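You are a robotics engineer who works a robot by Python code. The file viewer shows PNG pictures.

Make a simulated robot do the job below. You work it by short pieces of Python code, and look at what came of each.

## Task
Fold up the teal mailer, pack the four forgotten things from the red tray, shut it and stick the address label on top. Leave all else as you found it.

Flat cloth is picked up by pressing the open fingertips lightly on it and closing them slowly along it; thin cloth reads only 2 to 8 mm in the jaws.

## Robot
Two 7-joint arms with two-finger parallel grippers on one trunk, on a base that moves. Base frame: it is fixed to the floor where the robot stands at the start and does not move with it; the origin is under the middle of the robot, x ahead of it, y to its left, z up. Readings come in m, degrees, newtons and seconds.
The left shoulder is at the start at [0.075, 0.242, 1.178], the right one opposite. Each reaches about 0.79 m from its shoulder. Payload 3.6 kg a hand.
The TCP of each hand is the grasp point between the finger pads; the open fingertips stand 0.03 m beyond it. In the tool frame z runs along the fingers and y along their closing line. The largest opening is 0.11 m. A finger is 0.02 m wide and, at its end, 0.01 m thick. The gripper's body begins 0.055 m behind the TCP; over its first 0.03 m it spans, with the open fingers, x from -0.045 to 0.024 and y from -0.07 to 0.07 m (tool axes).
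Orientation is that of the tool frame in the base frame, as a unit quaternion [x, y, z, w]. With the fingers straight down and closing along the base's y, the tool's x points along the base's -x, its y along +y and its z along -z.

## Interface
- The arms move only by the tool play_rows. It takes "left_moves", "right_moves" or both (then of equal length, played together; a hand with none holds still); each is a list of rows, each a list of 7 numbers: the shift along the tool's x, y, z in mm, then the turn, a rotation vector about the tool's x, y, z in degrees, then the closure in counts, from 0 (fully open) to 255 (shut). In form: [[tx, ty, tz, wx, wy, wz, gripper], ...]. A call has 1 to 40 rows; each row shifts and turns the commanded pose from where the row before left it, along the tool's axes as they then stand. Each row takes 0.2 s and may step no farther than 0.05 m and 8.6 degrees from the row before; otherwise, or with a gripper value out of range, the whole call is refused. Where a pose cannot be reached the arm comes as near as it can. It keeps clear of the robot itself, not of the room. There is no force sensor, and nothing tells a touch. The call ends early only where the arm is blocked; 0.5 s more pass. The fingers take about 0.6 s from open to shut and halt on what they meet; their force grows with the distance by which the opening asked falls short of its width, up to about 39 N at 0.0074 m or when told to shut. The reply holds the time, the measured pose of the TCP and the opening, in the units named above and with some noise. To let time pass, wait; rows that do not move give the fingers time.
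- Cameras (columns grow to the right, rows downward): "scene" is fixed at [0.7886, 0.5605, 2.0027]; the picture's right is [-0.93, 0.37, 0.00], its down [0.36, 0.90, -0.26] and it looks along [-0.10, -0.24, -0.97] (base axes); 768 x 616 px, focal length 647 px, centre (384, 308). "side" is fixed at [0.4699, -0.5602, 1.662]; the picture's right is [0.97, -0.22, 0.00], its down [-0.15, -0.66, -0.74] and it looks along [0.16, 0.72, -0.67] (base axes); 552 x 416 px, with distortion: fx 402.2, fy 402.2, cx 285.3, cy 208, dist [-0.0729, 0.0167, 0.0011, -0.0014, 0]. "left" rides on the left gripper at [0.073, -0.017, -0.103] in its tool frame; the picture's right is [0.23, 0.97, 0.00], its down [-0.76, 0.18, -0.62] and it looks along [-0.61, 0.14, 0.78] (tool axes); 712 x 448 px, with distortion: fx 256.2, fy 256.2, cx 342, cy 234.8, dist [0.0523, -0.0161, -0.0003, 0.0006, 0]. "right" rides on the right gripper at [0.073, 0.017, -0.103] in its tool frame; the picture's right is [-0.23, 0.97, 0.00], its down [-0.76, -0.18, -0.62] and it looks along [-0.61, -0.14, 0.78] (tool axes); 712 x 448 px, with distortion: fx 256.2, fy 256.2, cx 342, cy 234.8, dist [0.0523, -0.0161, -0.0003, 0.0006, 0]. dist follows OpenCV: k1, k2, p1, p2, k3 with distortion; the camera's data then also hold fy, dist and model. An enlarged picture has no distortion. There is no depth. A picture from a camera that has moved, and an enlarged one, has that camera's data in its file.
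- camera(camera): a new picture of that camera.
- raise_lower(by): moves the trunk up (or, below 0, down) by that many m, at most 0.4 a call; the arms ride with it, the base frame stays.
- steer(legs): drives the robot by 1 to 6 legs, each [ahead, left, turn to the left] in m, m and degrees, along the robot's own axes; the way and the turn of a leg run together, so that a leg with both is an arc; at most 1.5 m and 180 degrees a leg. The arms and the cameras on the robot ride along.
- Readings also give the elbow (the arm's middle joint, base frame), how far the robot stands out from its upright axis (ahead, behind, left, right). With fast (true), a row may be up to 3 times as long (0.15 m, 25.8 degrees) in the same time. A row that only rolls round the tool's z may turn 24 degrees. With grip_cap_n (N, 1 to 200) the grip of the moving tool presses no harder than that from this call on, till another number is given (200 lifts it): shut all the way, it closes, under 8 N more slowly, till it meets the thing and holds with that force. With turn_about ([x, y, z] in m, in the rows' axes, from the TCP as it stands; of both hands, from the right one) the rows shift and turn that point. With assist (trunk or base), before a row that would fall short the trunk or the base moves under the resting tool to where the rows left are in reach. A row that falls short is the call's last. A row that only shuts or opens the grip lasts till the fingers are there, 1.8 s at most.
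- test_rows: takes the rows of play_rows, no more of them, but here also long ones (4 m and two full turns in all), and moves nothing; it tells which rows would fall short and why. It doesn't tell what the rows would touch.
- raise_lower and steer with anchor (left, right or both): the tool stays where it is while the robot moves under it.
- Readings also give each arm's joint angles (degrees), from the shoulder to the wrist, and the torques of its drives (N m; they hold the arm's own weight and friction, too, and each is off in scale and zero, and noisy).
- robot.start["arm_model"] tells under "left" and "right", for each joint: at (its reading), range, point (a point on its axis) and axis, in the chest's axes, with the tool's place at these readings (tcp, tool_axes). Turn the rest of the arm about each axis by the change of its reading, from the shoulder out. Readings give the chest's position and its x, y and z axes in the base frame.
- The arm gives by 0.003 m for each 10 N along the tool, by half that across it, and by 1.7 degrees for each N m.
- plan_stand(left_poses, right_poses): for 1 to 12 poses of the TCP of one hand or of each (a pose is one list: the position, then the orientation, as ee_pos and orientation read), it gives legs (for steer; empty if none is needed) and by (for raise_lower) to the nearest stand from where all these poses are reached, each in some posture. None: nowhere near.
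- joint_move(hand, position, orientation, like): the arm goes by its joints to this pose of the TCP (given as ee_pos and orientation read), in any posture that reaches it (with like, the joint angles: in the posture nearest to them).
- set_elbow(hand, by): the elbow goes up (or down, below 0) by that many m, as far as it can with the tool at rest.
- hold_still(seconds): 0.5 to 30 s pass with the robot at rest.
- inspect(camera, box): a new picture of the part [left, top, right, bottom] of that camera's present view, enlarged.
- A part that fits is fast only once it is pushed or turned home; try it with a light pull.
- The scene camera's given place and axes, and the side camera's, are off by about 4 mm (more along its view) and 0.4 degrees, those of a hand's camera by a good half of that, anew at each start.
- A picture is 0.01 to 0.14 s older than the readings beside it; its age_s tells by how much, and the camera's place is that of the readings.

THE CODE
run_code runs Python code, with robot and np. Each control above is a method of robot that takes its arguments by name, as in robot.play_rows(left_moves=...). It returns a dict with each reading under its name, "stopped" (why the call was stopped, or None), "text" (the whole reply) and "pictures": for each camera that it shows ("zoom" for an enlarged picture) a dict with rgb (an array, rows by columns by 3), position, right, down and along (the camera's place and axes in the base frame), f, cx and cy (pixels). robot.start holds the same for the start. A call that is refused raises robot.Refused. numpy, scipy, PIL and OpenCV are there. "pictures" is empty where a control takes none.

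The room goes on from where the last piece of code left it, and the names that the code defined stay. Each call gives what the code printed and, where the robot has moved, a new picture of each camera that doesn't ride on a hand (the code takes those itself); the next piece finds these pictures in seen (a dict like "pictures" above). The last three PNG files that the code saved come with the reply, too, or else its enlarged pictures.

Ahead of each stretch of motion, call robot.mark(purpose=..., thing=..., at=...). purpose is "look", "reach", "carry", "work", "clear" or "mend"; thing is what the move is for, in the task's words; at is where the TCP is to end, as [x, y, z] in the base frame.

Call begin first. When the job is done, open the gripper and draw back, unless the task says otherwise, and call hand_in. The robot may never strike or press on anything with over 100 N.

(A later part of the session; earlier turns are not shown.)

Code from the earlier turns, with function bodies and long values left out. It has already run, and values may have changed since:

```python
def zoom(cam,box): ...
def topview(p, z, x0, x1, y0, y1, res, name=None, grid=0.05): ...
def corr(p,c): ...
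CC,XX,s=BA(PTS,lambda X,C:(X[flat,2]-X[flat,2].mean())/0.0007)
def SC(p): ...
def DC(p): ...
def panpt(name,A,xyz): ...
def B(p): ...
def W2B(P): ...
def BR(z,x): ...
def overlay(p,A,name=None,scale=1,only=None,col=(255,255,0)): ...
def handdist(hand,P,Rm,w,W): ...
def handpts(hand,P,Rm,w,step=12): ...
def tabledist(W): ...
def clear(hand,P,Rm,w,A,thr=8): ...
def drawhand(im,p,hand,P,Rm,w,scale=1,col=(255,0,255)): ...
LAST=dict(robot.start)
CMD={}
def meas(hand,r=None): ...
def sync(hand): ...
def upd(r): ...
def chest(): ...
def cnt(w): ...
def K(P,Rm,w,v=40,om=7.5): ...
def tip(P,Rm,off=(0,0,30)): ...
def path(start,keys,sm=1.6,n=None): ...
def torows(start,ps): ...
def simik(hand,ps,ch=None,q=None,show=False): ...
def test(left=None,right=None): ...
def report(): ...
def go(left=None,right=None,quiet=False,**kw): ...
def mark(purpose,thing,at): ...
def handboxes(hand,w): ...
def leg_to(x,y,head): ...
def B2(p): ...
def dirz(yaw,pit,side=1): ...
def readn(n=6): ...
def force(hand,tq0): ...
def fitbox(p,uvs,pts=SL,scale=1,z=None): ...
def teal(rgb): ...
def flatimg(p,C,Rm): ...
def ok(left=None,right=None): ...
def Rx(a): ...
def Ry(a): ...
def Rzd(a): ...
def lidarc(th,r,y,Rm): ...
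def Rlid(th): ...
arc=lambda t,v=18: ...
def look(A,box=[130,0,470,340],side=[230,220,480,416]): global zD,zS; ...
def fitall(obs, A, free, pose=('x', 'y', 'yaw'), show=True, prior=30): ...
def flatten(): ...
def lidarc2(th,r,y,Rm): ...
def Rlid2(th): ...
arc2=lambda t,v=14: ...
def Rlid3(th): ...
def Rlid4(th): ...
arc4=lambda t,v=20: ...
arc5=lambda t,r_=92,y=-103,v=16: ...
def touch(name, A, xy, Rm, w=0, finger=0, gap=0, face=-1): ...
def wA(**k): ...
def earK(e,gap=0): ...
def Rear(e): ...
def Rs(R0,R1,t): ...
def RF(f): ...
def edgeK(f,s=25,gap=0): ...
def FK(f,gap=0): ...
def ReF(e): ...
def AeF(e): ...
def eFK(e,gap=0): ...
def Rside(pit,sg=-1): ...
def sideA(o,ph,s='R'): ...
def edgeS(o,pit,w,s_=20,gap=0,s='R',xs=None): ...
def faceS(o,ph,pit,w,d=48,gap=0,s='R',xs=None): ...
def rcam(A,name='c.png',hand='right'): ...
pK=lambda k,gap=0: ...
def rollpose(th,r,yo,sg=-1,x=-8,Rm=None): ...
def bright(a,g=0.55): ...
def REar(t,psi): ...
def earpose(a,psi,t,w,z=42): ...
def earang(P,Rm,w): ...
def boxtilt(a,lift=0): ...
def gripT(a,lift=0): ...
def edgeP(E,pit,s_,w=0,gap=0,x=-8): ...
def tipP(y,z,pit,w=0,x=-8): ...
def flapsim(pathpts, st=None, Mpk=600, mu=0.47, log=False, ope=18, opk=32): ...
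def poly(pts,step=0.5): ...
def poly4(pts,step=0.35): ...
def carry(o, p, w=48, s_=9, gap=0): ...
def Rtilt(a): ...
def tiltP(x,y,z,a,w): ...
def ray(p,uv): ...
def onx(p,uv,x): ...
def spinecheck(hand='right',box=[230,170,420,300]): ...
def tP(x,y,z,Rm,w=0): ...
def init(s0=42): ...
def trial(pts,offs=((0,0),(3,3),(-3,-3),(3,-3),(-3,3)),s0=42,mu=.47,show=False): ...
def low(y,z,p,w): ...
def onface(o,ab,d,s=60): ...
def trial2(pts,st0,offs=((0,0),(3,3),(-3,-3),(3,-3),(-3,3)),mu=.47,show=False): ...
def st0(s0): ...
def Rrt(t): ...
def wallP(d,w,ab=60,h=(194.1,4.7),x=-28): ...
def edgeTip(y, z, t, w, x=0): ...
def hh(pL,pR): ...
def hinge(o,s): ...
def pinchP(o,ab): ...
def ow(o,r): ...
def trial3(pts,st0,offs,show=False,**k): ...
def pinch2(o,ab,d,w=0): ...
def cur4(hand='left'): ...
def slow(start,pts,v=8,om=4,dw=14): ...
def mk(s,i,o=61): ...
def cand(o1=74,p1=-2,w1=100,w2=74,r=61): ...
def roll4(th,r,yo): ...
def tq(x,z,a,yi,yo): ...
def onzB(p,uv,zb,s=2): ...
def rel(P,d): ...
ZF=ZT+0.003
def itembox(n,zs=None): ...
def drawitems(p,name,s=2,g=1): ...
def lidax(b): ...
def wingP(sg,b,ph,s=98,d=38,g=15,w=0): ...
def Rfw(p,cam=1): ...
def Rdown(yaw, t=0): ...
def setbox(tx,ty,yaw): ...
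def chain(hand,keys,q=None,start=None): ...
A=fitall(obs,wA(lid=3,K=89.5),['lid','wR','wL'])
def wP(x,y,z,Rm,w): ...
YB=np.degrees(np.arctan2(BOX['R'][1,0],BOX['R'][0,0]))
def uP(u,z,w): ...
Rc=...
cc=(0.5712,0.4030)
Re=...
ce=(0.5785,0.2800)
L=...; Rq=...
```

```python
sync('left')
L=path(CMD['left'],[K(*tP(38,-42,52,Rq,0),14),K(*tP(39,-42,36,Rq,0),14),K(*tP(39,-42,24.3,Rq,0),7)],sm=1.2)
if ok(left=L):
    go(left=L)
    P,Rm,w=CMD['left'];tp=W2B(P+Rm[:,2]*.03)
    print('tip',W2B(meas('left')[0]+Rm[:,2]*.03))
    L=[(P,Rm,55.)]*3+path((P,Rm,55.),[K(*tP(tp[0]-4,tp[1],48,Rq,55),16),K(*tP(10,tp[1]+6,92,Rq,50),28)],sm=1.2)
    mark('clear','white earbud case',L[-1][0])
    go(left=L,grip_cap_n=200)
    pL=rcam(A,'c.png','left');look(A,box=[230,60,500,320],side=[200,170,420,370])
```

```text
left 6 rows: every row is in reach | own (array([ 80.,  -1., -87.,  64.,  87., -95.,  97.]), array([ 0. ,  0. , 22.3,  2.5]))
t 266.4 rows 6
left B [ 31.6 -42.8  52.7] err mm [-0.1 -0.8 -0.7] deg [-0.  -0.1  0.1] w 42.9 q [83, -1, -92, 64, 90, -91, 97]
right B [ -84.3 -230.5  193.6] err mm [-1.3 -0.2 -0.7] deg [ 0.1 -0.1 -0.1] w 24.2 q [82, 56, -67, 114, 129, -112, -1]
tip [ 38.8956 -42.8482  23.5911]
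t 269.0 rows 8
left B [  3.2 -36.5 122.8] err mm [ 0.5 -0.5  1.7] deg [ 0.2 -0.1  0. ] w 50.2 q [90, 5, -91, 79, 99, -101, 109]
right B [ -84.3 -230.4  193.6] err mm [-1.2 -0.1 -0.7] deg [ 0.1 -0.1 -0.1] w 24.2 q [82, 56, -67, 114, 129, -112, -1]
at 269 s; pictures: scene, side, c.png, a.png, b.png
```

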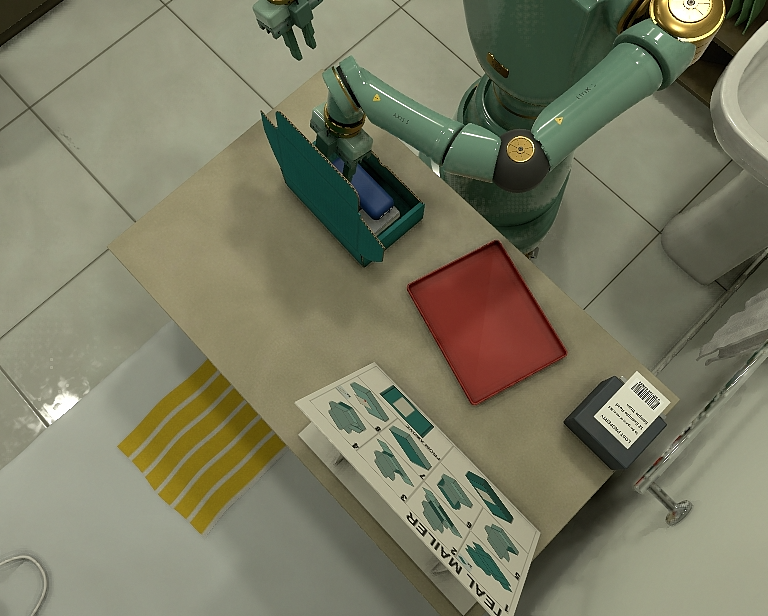

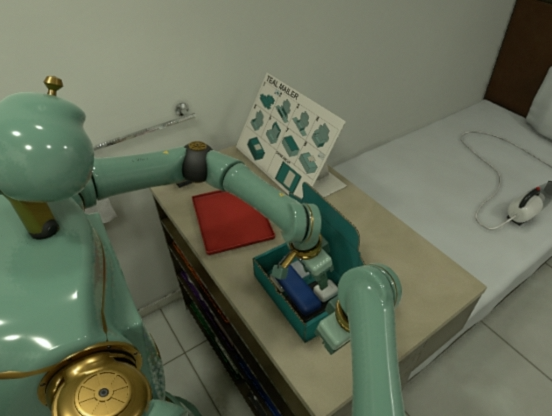

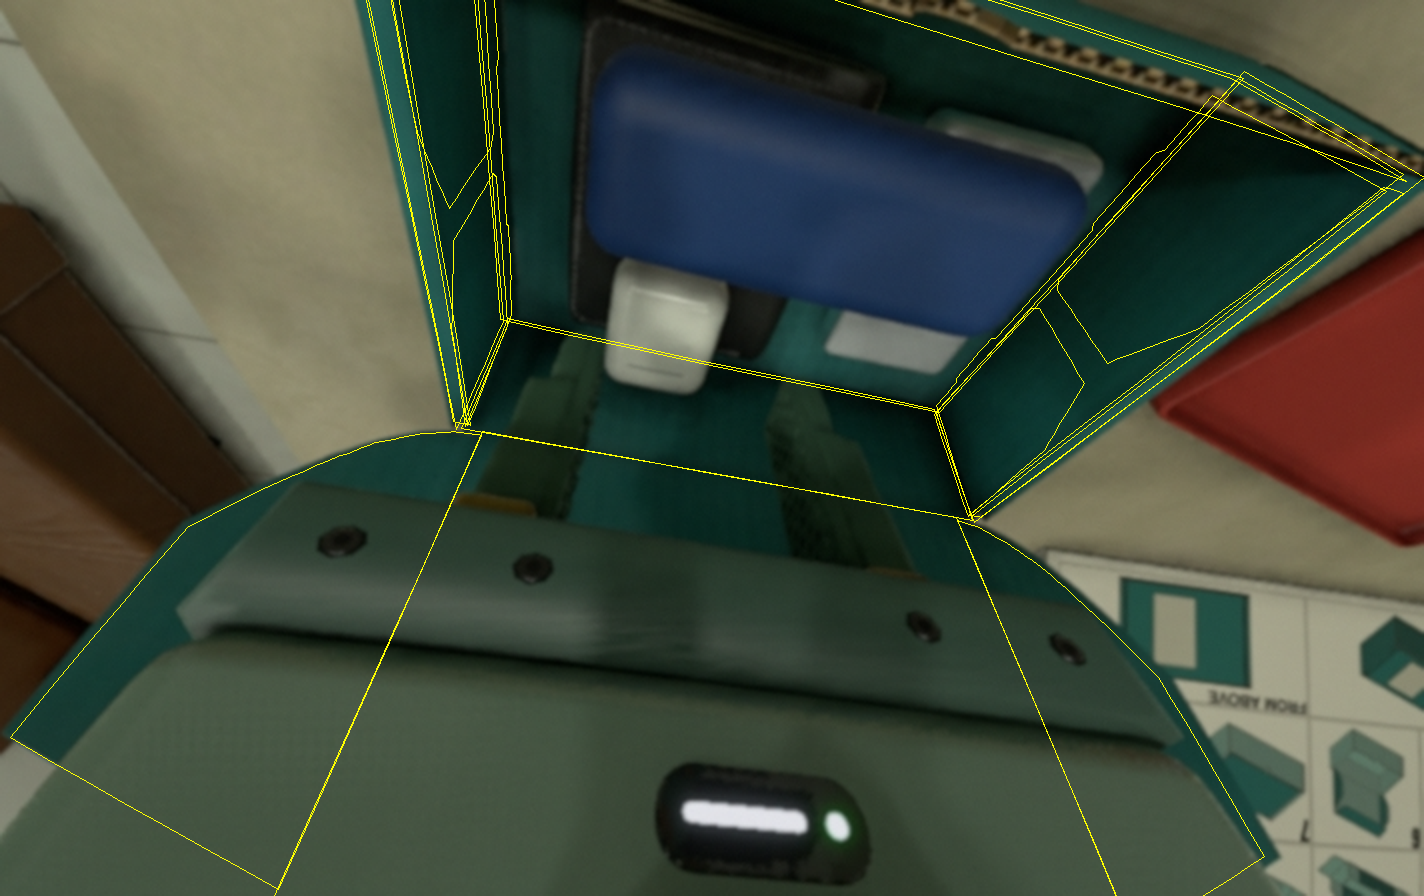

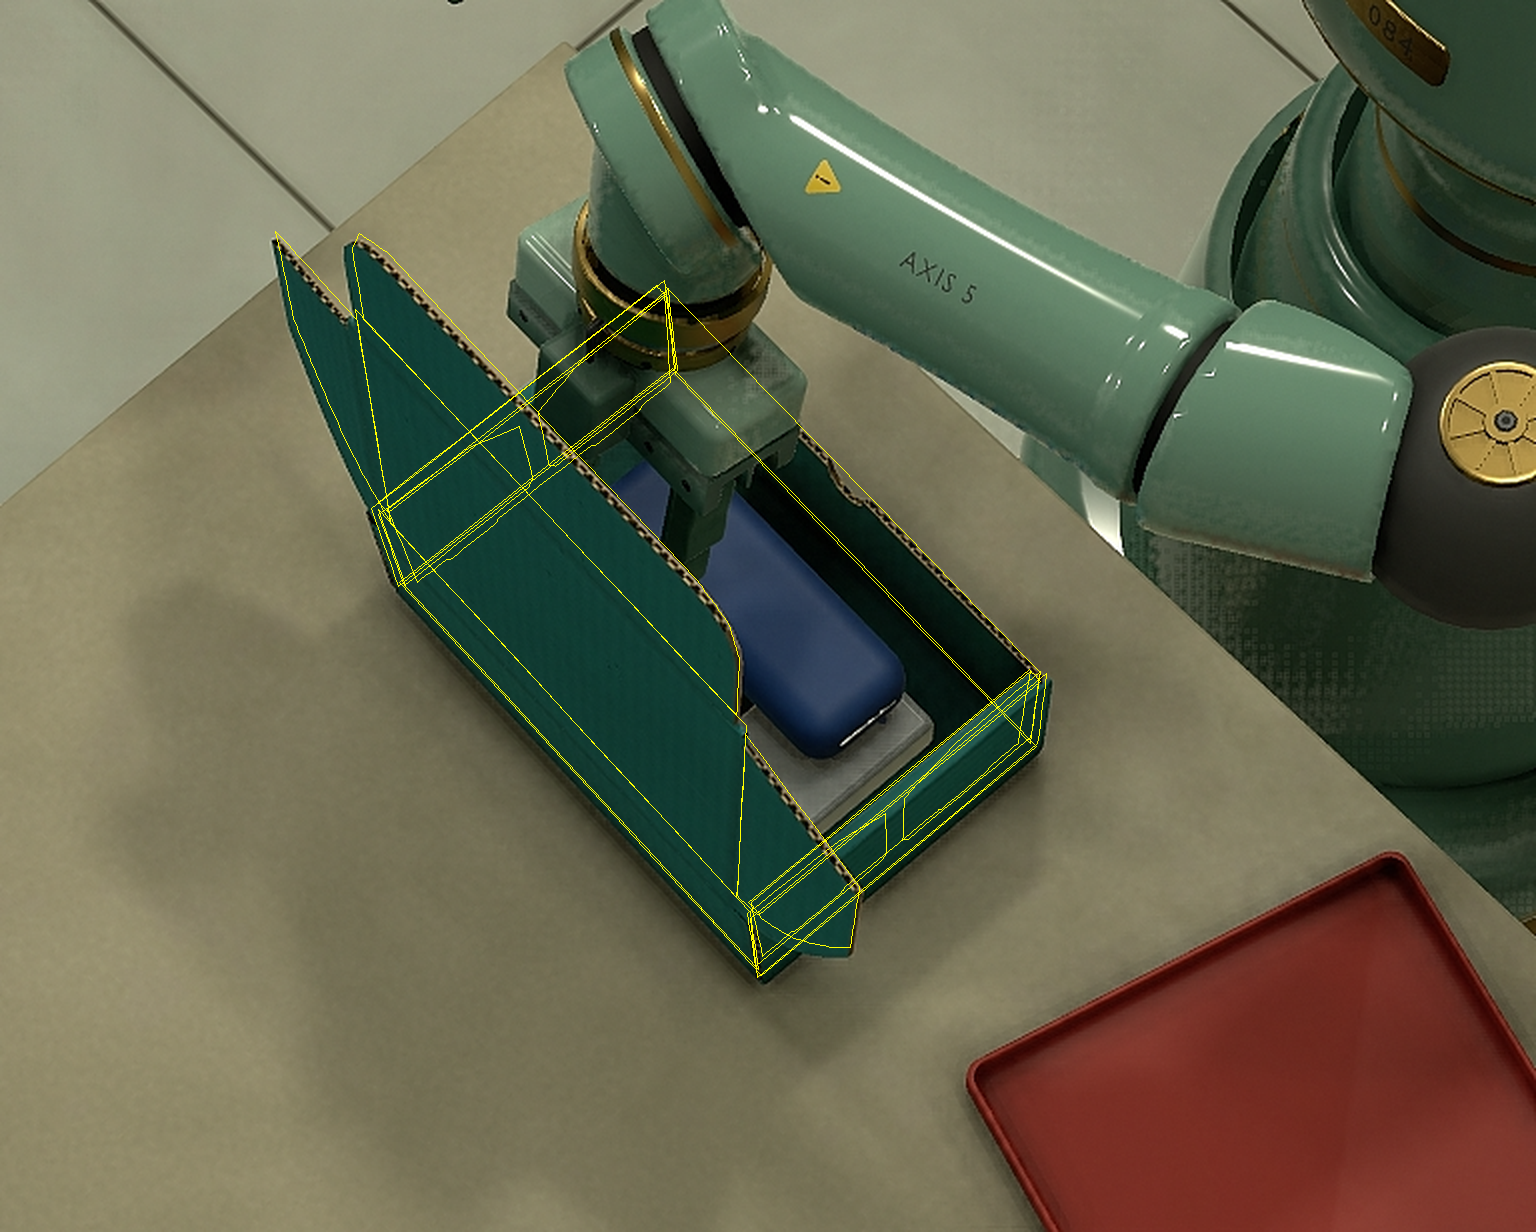

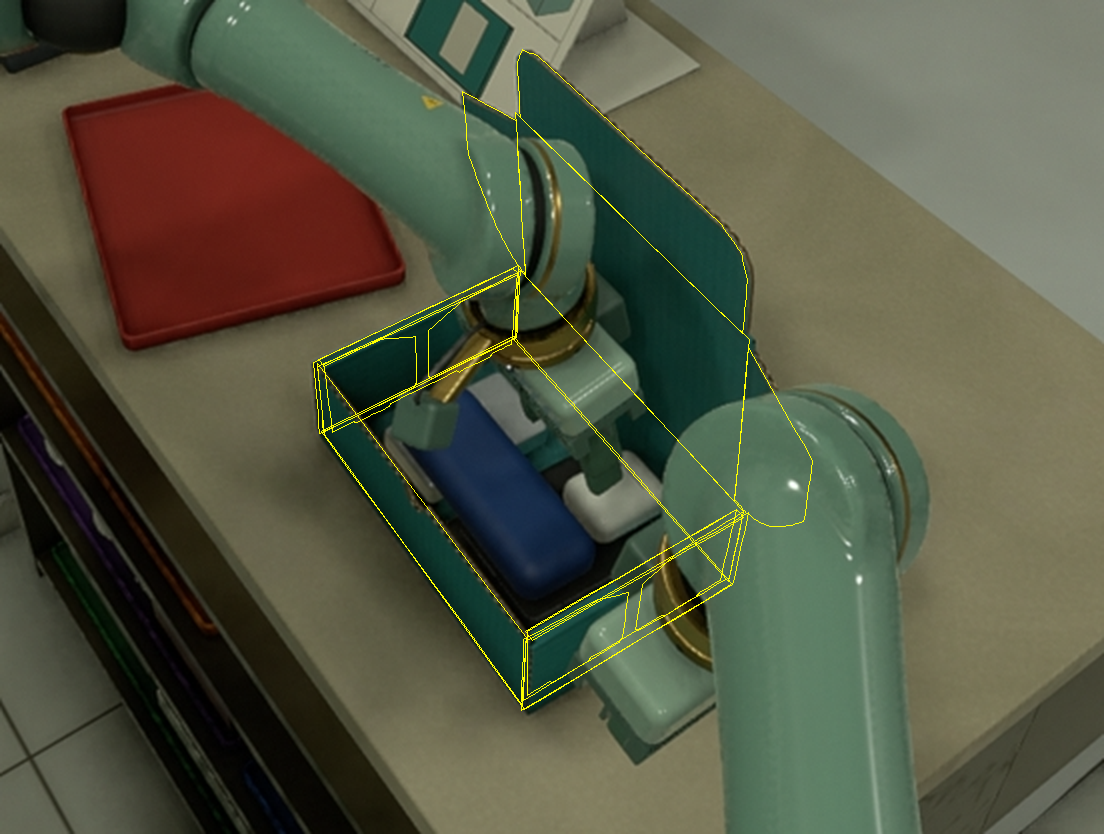

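```python
sync('left');sync('right')
b0=180-A['K']-A['lid'];print(b0,A['wL'],A['wR'])
pl=wingP(1,b0,0,s=146,d=40,w=34);pr=wingP(-1,b0,A['wR'],s=146,d=40,w=34)
L=path(CMD['left'],[K(*tP(-8,40,140,Rdown(YB+160,14),44),40),K(*tP(0,128,200,Rdown(YB+115,15),36),40),K(*wingP(1,b0,0,s=160,d=44,w=34),30),K(*pl,14)],sm=1.8)
Rr=path(CMD['right'],[K(*tP(-5,-180,222,Rrt(15),34),22),K(*wingP(-1,b0,A['wR'],s=160,d=44,w=34),18),K(*pr,10)],sm=1.8,n=len(L))
for p,q in zip(L,Rr): print(W2B(p[0]).round(),clear('left',*p,A,18),W2B(q[0]).round(),clear('right',*q,A,18),hh(p,q))
print(ok(left=L,right=Rr))
```

```text
85.01279462993871 -0.3998779597115536 7.619649219702485
[  1. -28. 128.] [] [ -81. -229.  196.] [] 116
[ -4.  -4. 142.] [] [ -73. -224.  202.] [] 133
[-10.  24. 159.] [] [ -60. -218.  211.] [] 152
[-13.  47. 172.] [] [ -47. -211.  220.] [] 172
[-12.  64. 183.] [] [ -35. -204.  230.] [] 186
[-10.  79. 193.] [] [ -22. -197.  239.] [] 200
[ -8.  95. 203.] [] [  -9. -190.  247.] [] 215
[ -6. 110. 213.] [] [   4. -183.  252.] [] 230
[ -4. 125. 223.] [] [  17. -177.  254.] [] 244
[  5. 137. 232.] [] [  29. -171.  256.] [] 249
[ 23. 145. 241.] ['wL/f+ 16'] [  42. -165.  257.] [] 250
[ 42. 151. 250.] [] [  51. -160.  256.] [] 253
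[ 56. 156. 254.] [] [  55. -157.  252.] [] 256
[ 62. 156. 250.] [] [  56. -155.  247.] [] 255
[ 63. 155. 246.] [] [  56. -155.  245.] [] 253
left 15 rows: every row is in reach | own (array([  93.,   32.,  -71.,   79.,  125., -110.,   -8.]), array([ 0. ,  0. , 29.4, 10.7]))
right 15 rows: every row is in reach | own (array([  96.,   33.,  -75.,   81.,  124., -106.,   -3.]), array([ 0. ,  0. , 30. ,  3.6]))
True
at 269 s; pictures: scene, side
```

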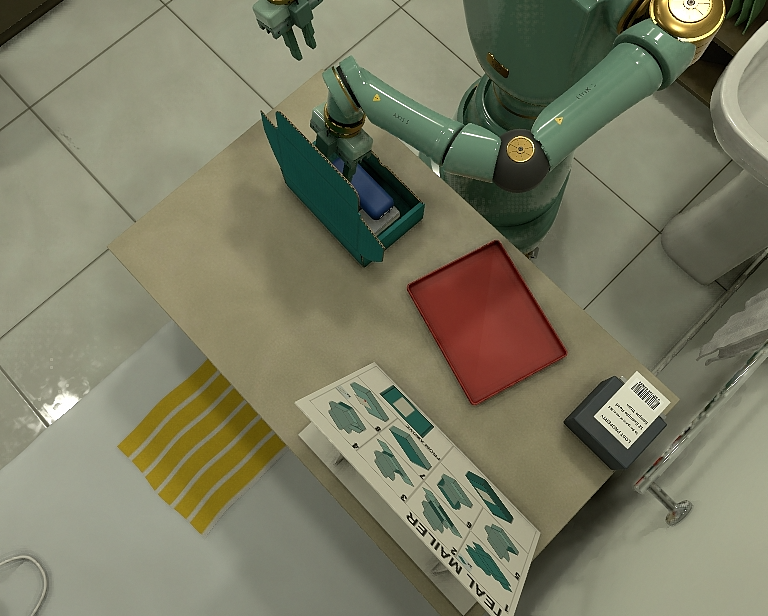

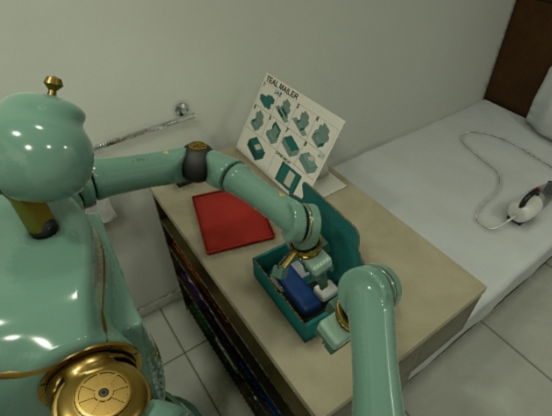

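```python
mark('reach','lid wings of the teal mailer',wingP(1,b0,0)[0])
go(left=L,right=Rr)
pL=rcam(A,'a.png','left');pR=rcam(A,'b.png','right')
zS=SC(zoom('scene',[200,40,500,320]));overlay(zS,A,'c.png',2)
```

```text
t 273.0 rows 15
left B [ 63.  156.3 243.1] err mm [ 0.3  1.5 -2.8] deg [-0.2  0.   0.2] w 34.1 q [90, 31, -66, 79, 124, -115, -6]
right B [  55.3 -154.1  246.2] err mm [-1.   0.4  0.8] deg [0.  0.3 0.4] w 33.2 q [92, 31, -68, 80, 123, -112, 0]
at 273 s; pictures: scene, side, a.png, b.png, c.png
```

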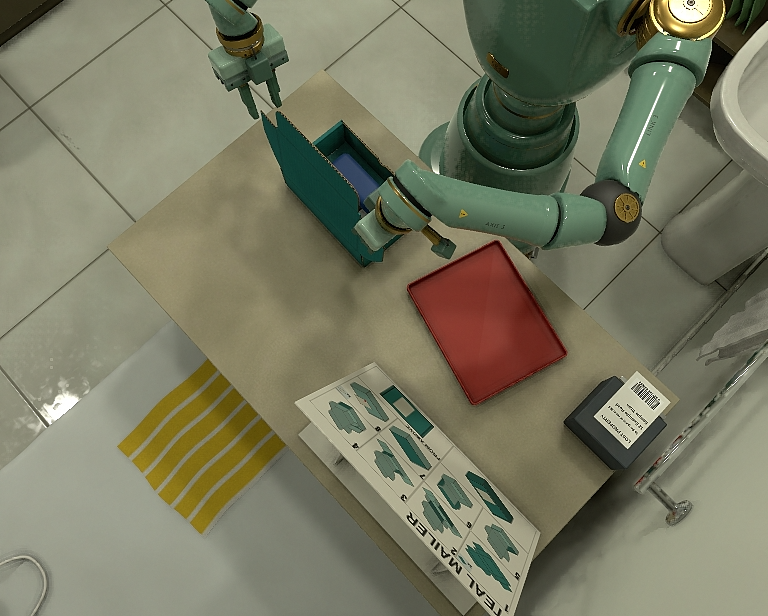

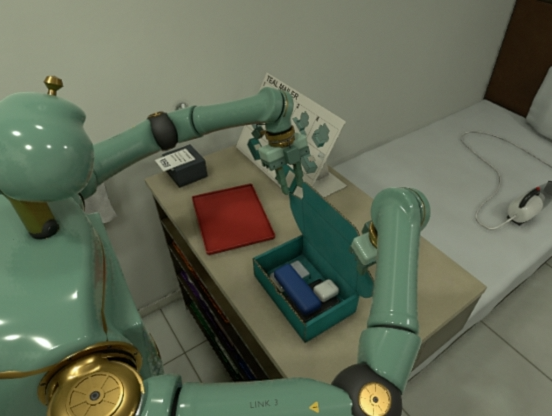

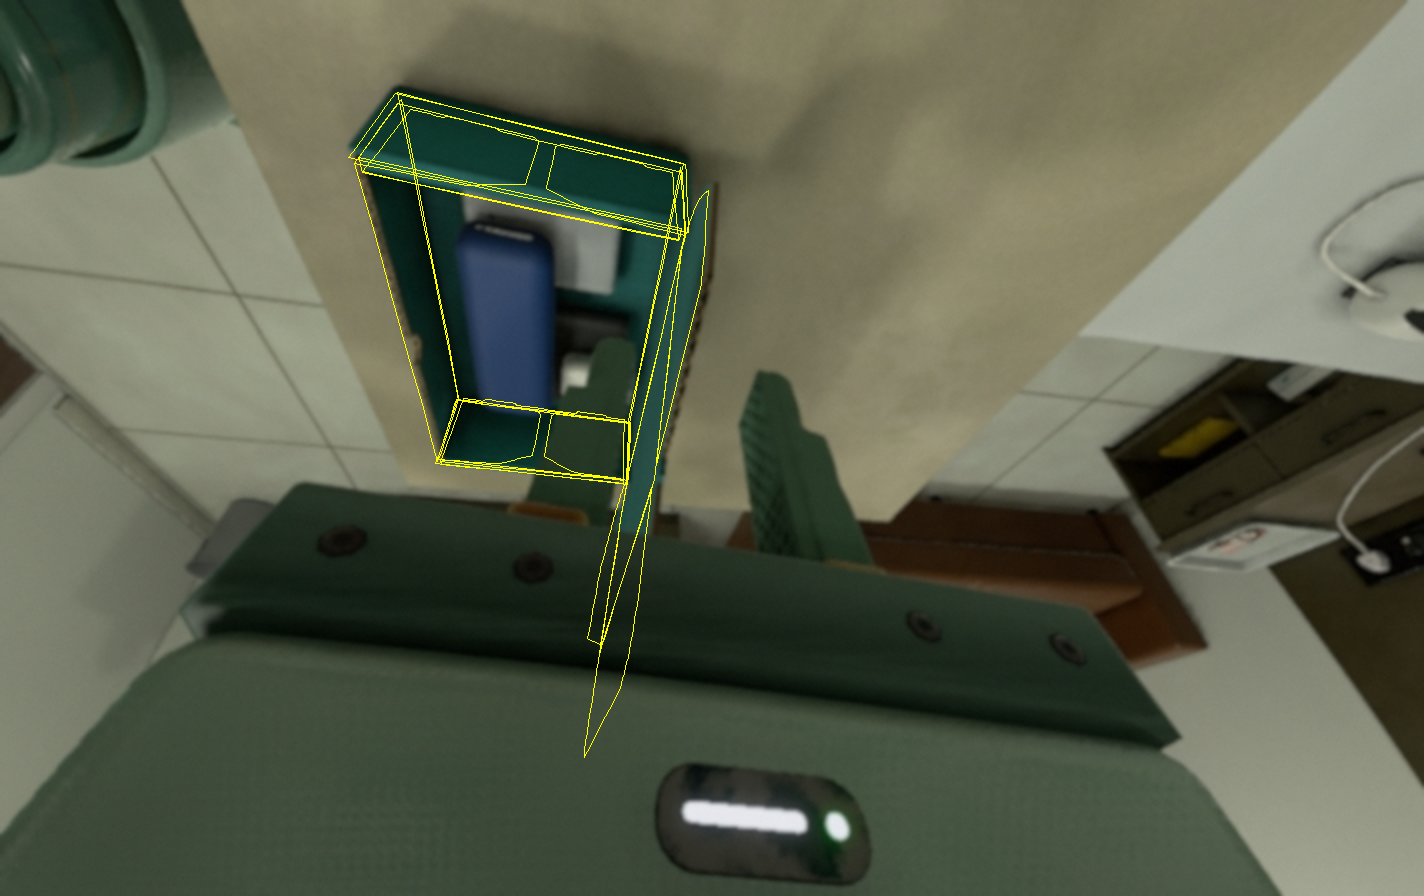

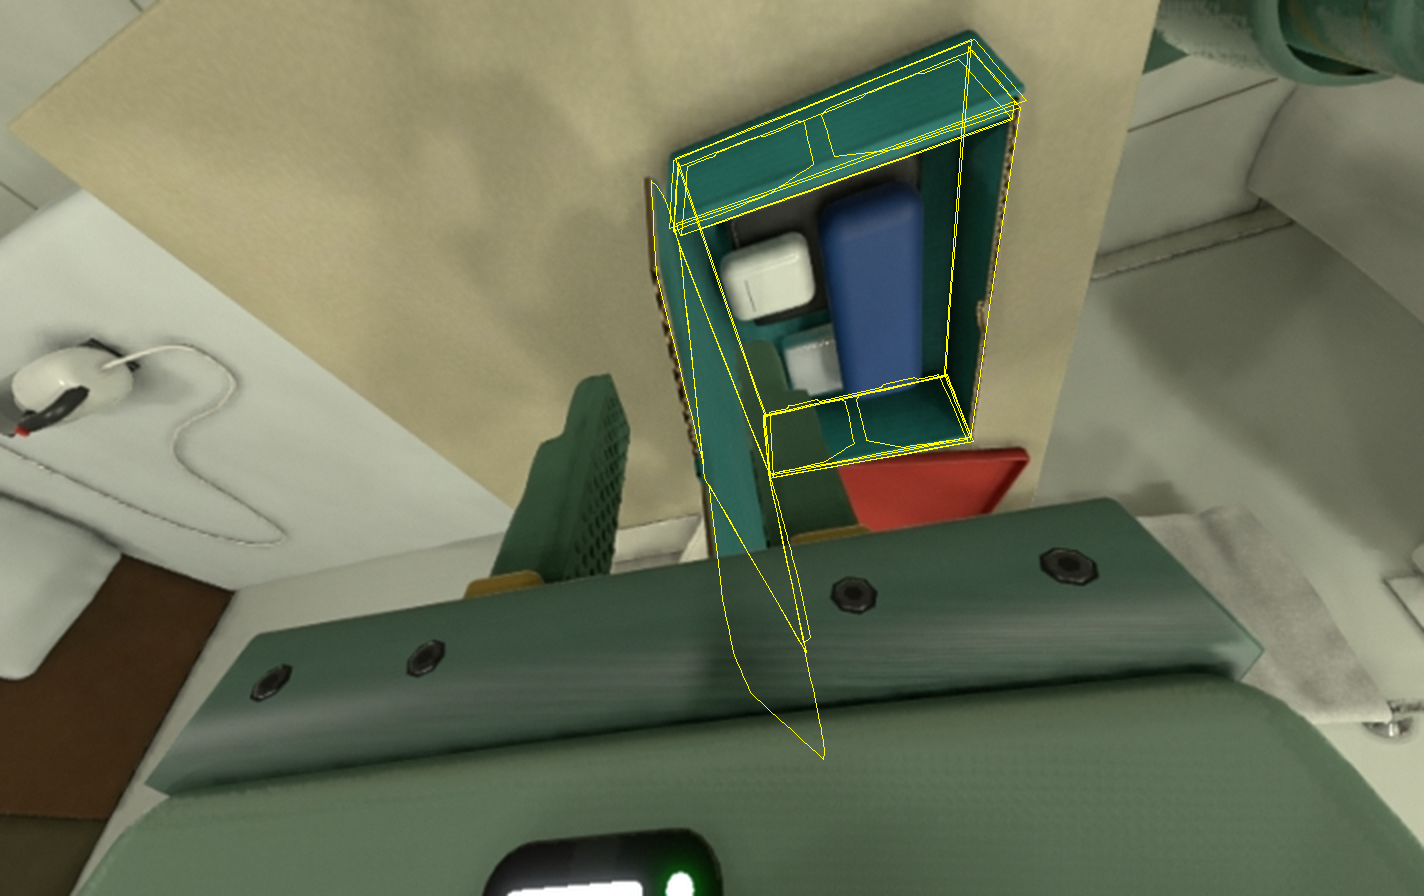

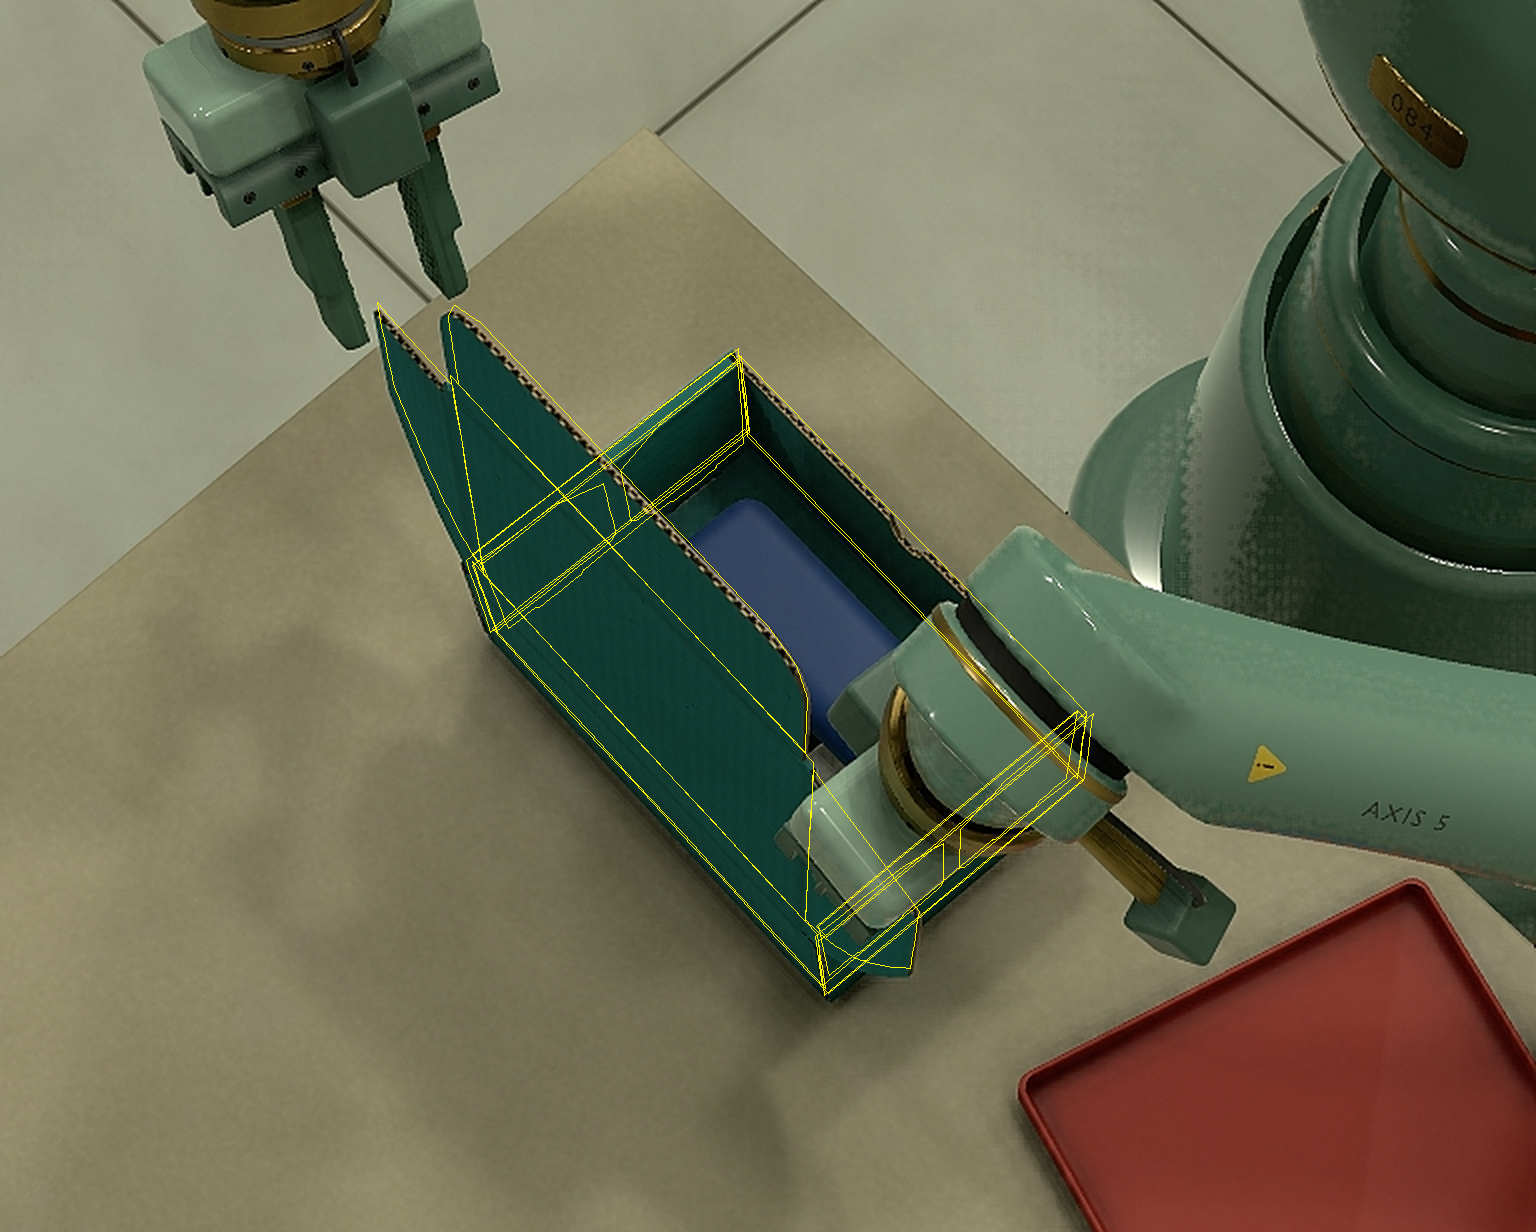

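```python
sync('left');sync('right')
SG,DG=100,40
L=path(CMD['left'],[K(*wingP(1,b0,0,s=SG+12,d=DG,w=22),14),K(*wingP(1,b0,0,s=SG,d=DG,w=14),8)],sm=1.2)
Rr=path(CMD['right'],[K(*wingP(-1,b0,6,s=SG+12,d=DG,w=22),14),K(*wingP(-1,b0,6,s=SG,d=DG,w=14),8)],sm=1.2,n=len(L))
L+=[(L[-1][0],L[-1][1],0.)]*3;Rr+=[(Rr[-1][0],Rr[-1][1],0.)]*3
if ok(left=L,right=Rr):
    go(left=L,right=Rr,grip_cap_n=30)
    A=wA(wR=6,wL=0)
    pL=rcam(A,'a.png','left');pR=rcam(A,'b.png','right')
```

```text
left 8 rows: every row is in reach | own (array([  87.,   32.,  -69.,   79.,  118., -107.,  -11.]), array([ 0. ,  0. , 41.3,  1.9]))
right 9 rows: every row is in reach | own (array([  88.,   31.,  -70.,   79.,  117., -105.,   -7.]), array([ 0. ,  0. , 41.8,  1.7]))
t 275.7 rows 9
left B [ 65.8 153.  201. ] err mm [-0.8 -1.8  0.9] deg [ 0.  -0.4 -0. ] w 1.9 q [85, 31, -65, 79, 117, -110, -10]
right B [  62.  -155.7  198.8] err mm [ 0.4 -1.1 -0.9] deg [-0.   0.  -0.6] w 2.1 q [86, 30, -67, 79, 116, -107, -6]
at 276 s; pictures: scene, side, a.png, b.png
```

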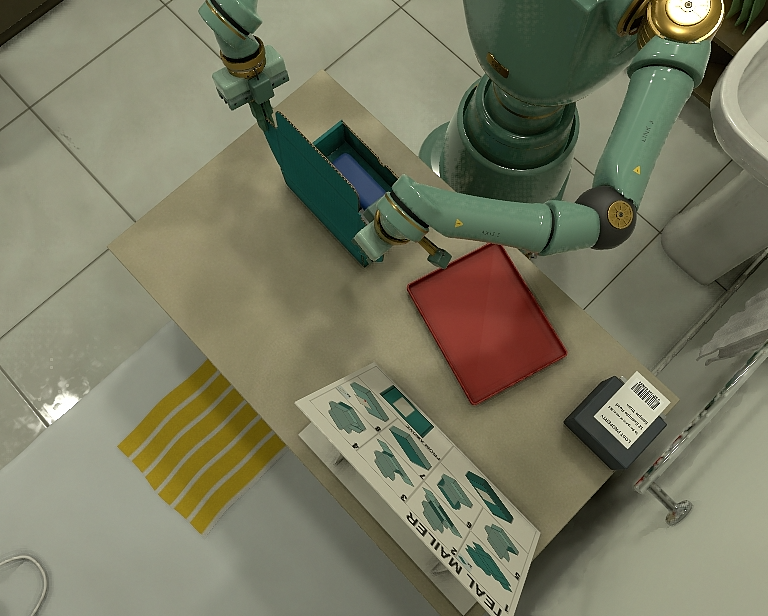

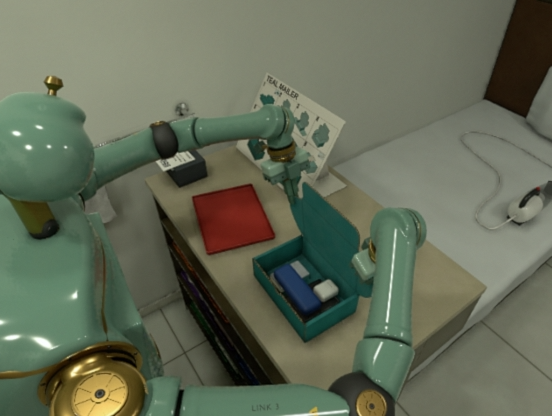

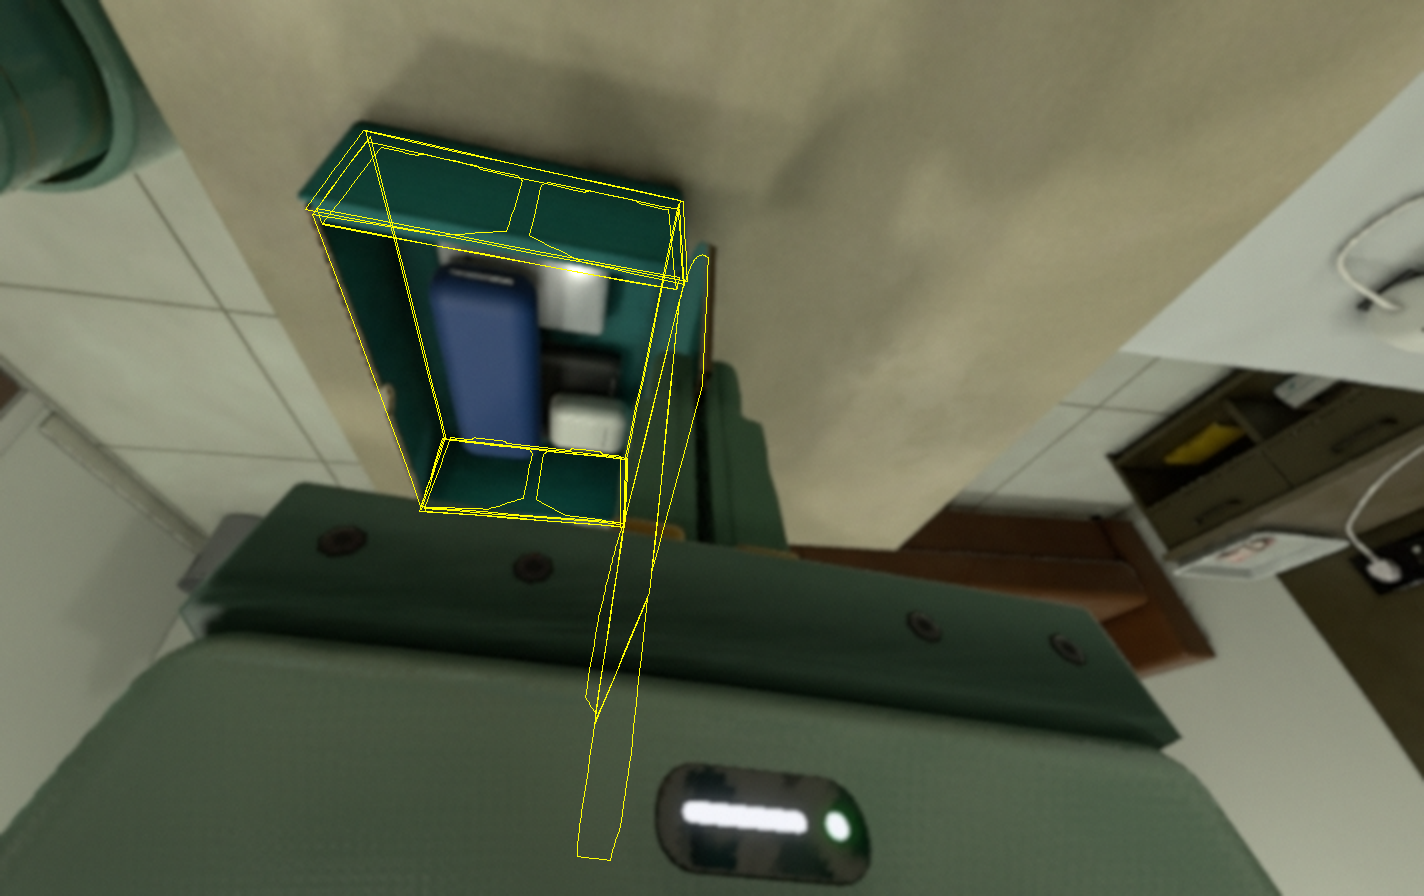

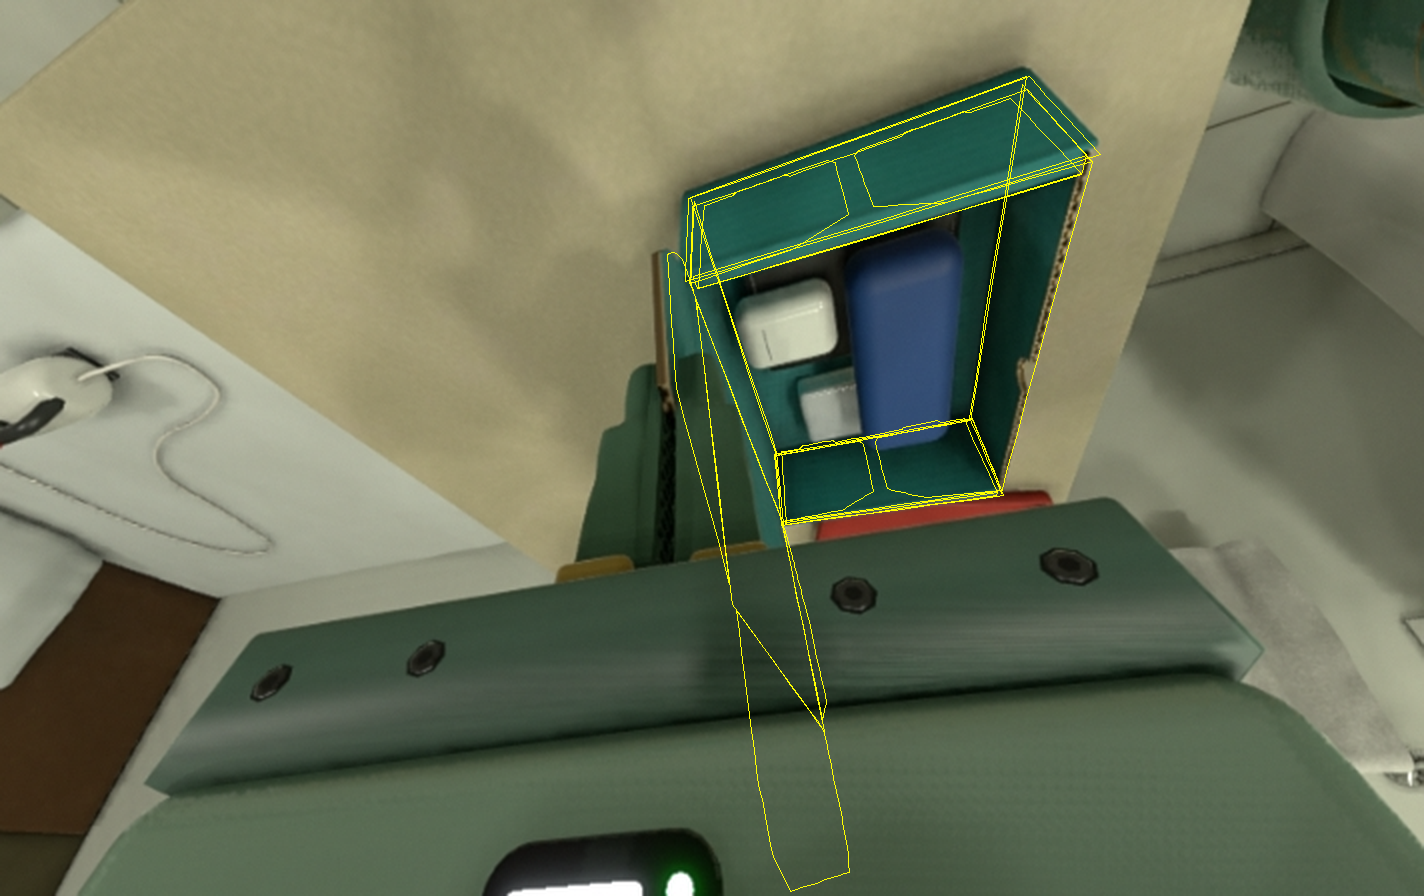

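```python
def ease(n):
    v=np.minimum(np.minimum(np.arange(1,n+1),np.arange(n,0,-1)),2.5);return np.cumsum(v)/v.sum()
e=ease(16);PH=96
bb=lambda t: b0+(91.5-b0)*min(1,t/0.35)
L=[wingP(1,bb(t),PH*t,s=SG,d=DG) for t in e];Rr=[wingP(-1,bb(t),6+(PH-6)*t,s=SG,d=DG) for t in e]
for t,p,q in list(zip(e,L,Rr))[::3]:
    A_=wA(lid=180-bb(t)-89.5,wL=PH*t,wR=6+(PH-6)*t);print([c for c in clear('left',p[0],p[1],2.5,A_,15) if not c.startswith('wL/')],hh(p,q))
if ok(left=L,right=Rr):
    mark('work','lid wings of the teal mailer',L[-1][0])
    go(left=L,right=Rr)
    A=wA(lid=-1,wL=PH,wR=PH)
    pL=rcam(A,'a.png','left');pR=rcam(A,'b.png','right')
    zS=SC(zoom('scene',[200,40,500,320]));overlay(zS,A,'c.png',2)
```

```text
[] 252
[] 235
[] 185
[] 139
[] 101
[] 68
left 16 rows: every row is in reach | own (array([ 101.,   26.,  -91.,   91.,  112., -104.,  106.]), array([ 0. ,  0. , 46.7,  8.7]))
right 16 rows: every row is in reach | own (array([ 100.,   24.,  -90.,   90.,  111., -104.,  103.]), array([ 0. ,  0. , 47.5,  8.1]))
t 279.2 rows 16
left B [ 32.5 101.3 204.1] err mm [ 0.3 -2.   2.4] deg [ 0.4 -0.2 -0. ] w 1.9 q [100, 26, -89, 91, 112, -106, 106]
right B [  32.2 -102.6  200.6] err mm [-0.1  0.7 -1.1] deg [-0.  -0.2 -0.1] w 2.1 q [99, 24, -88, 90, 111, -106, 104]
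at 279 s; pictures: scene, side, a.png, b.png, c.png
```

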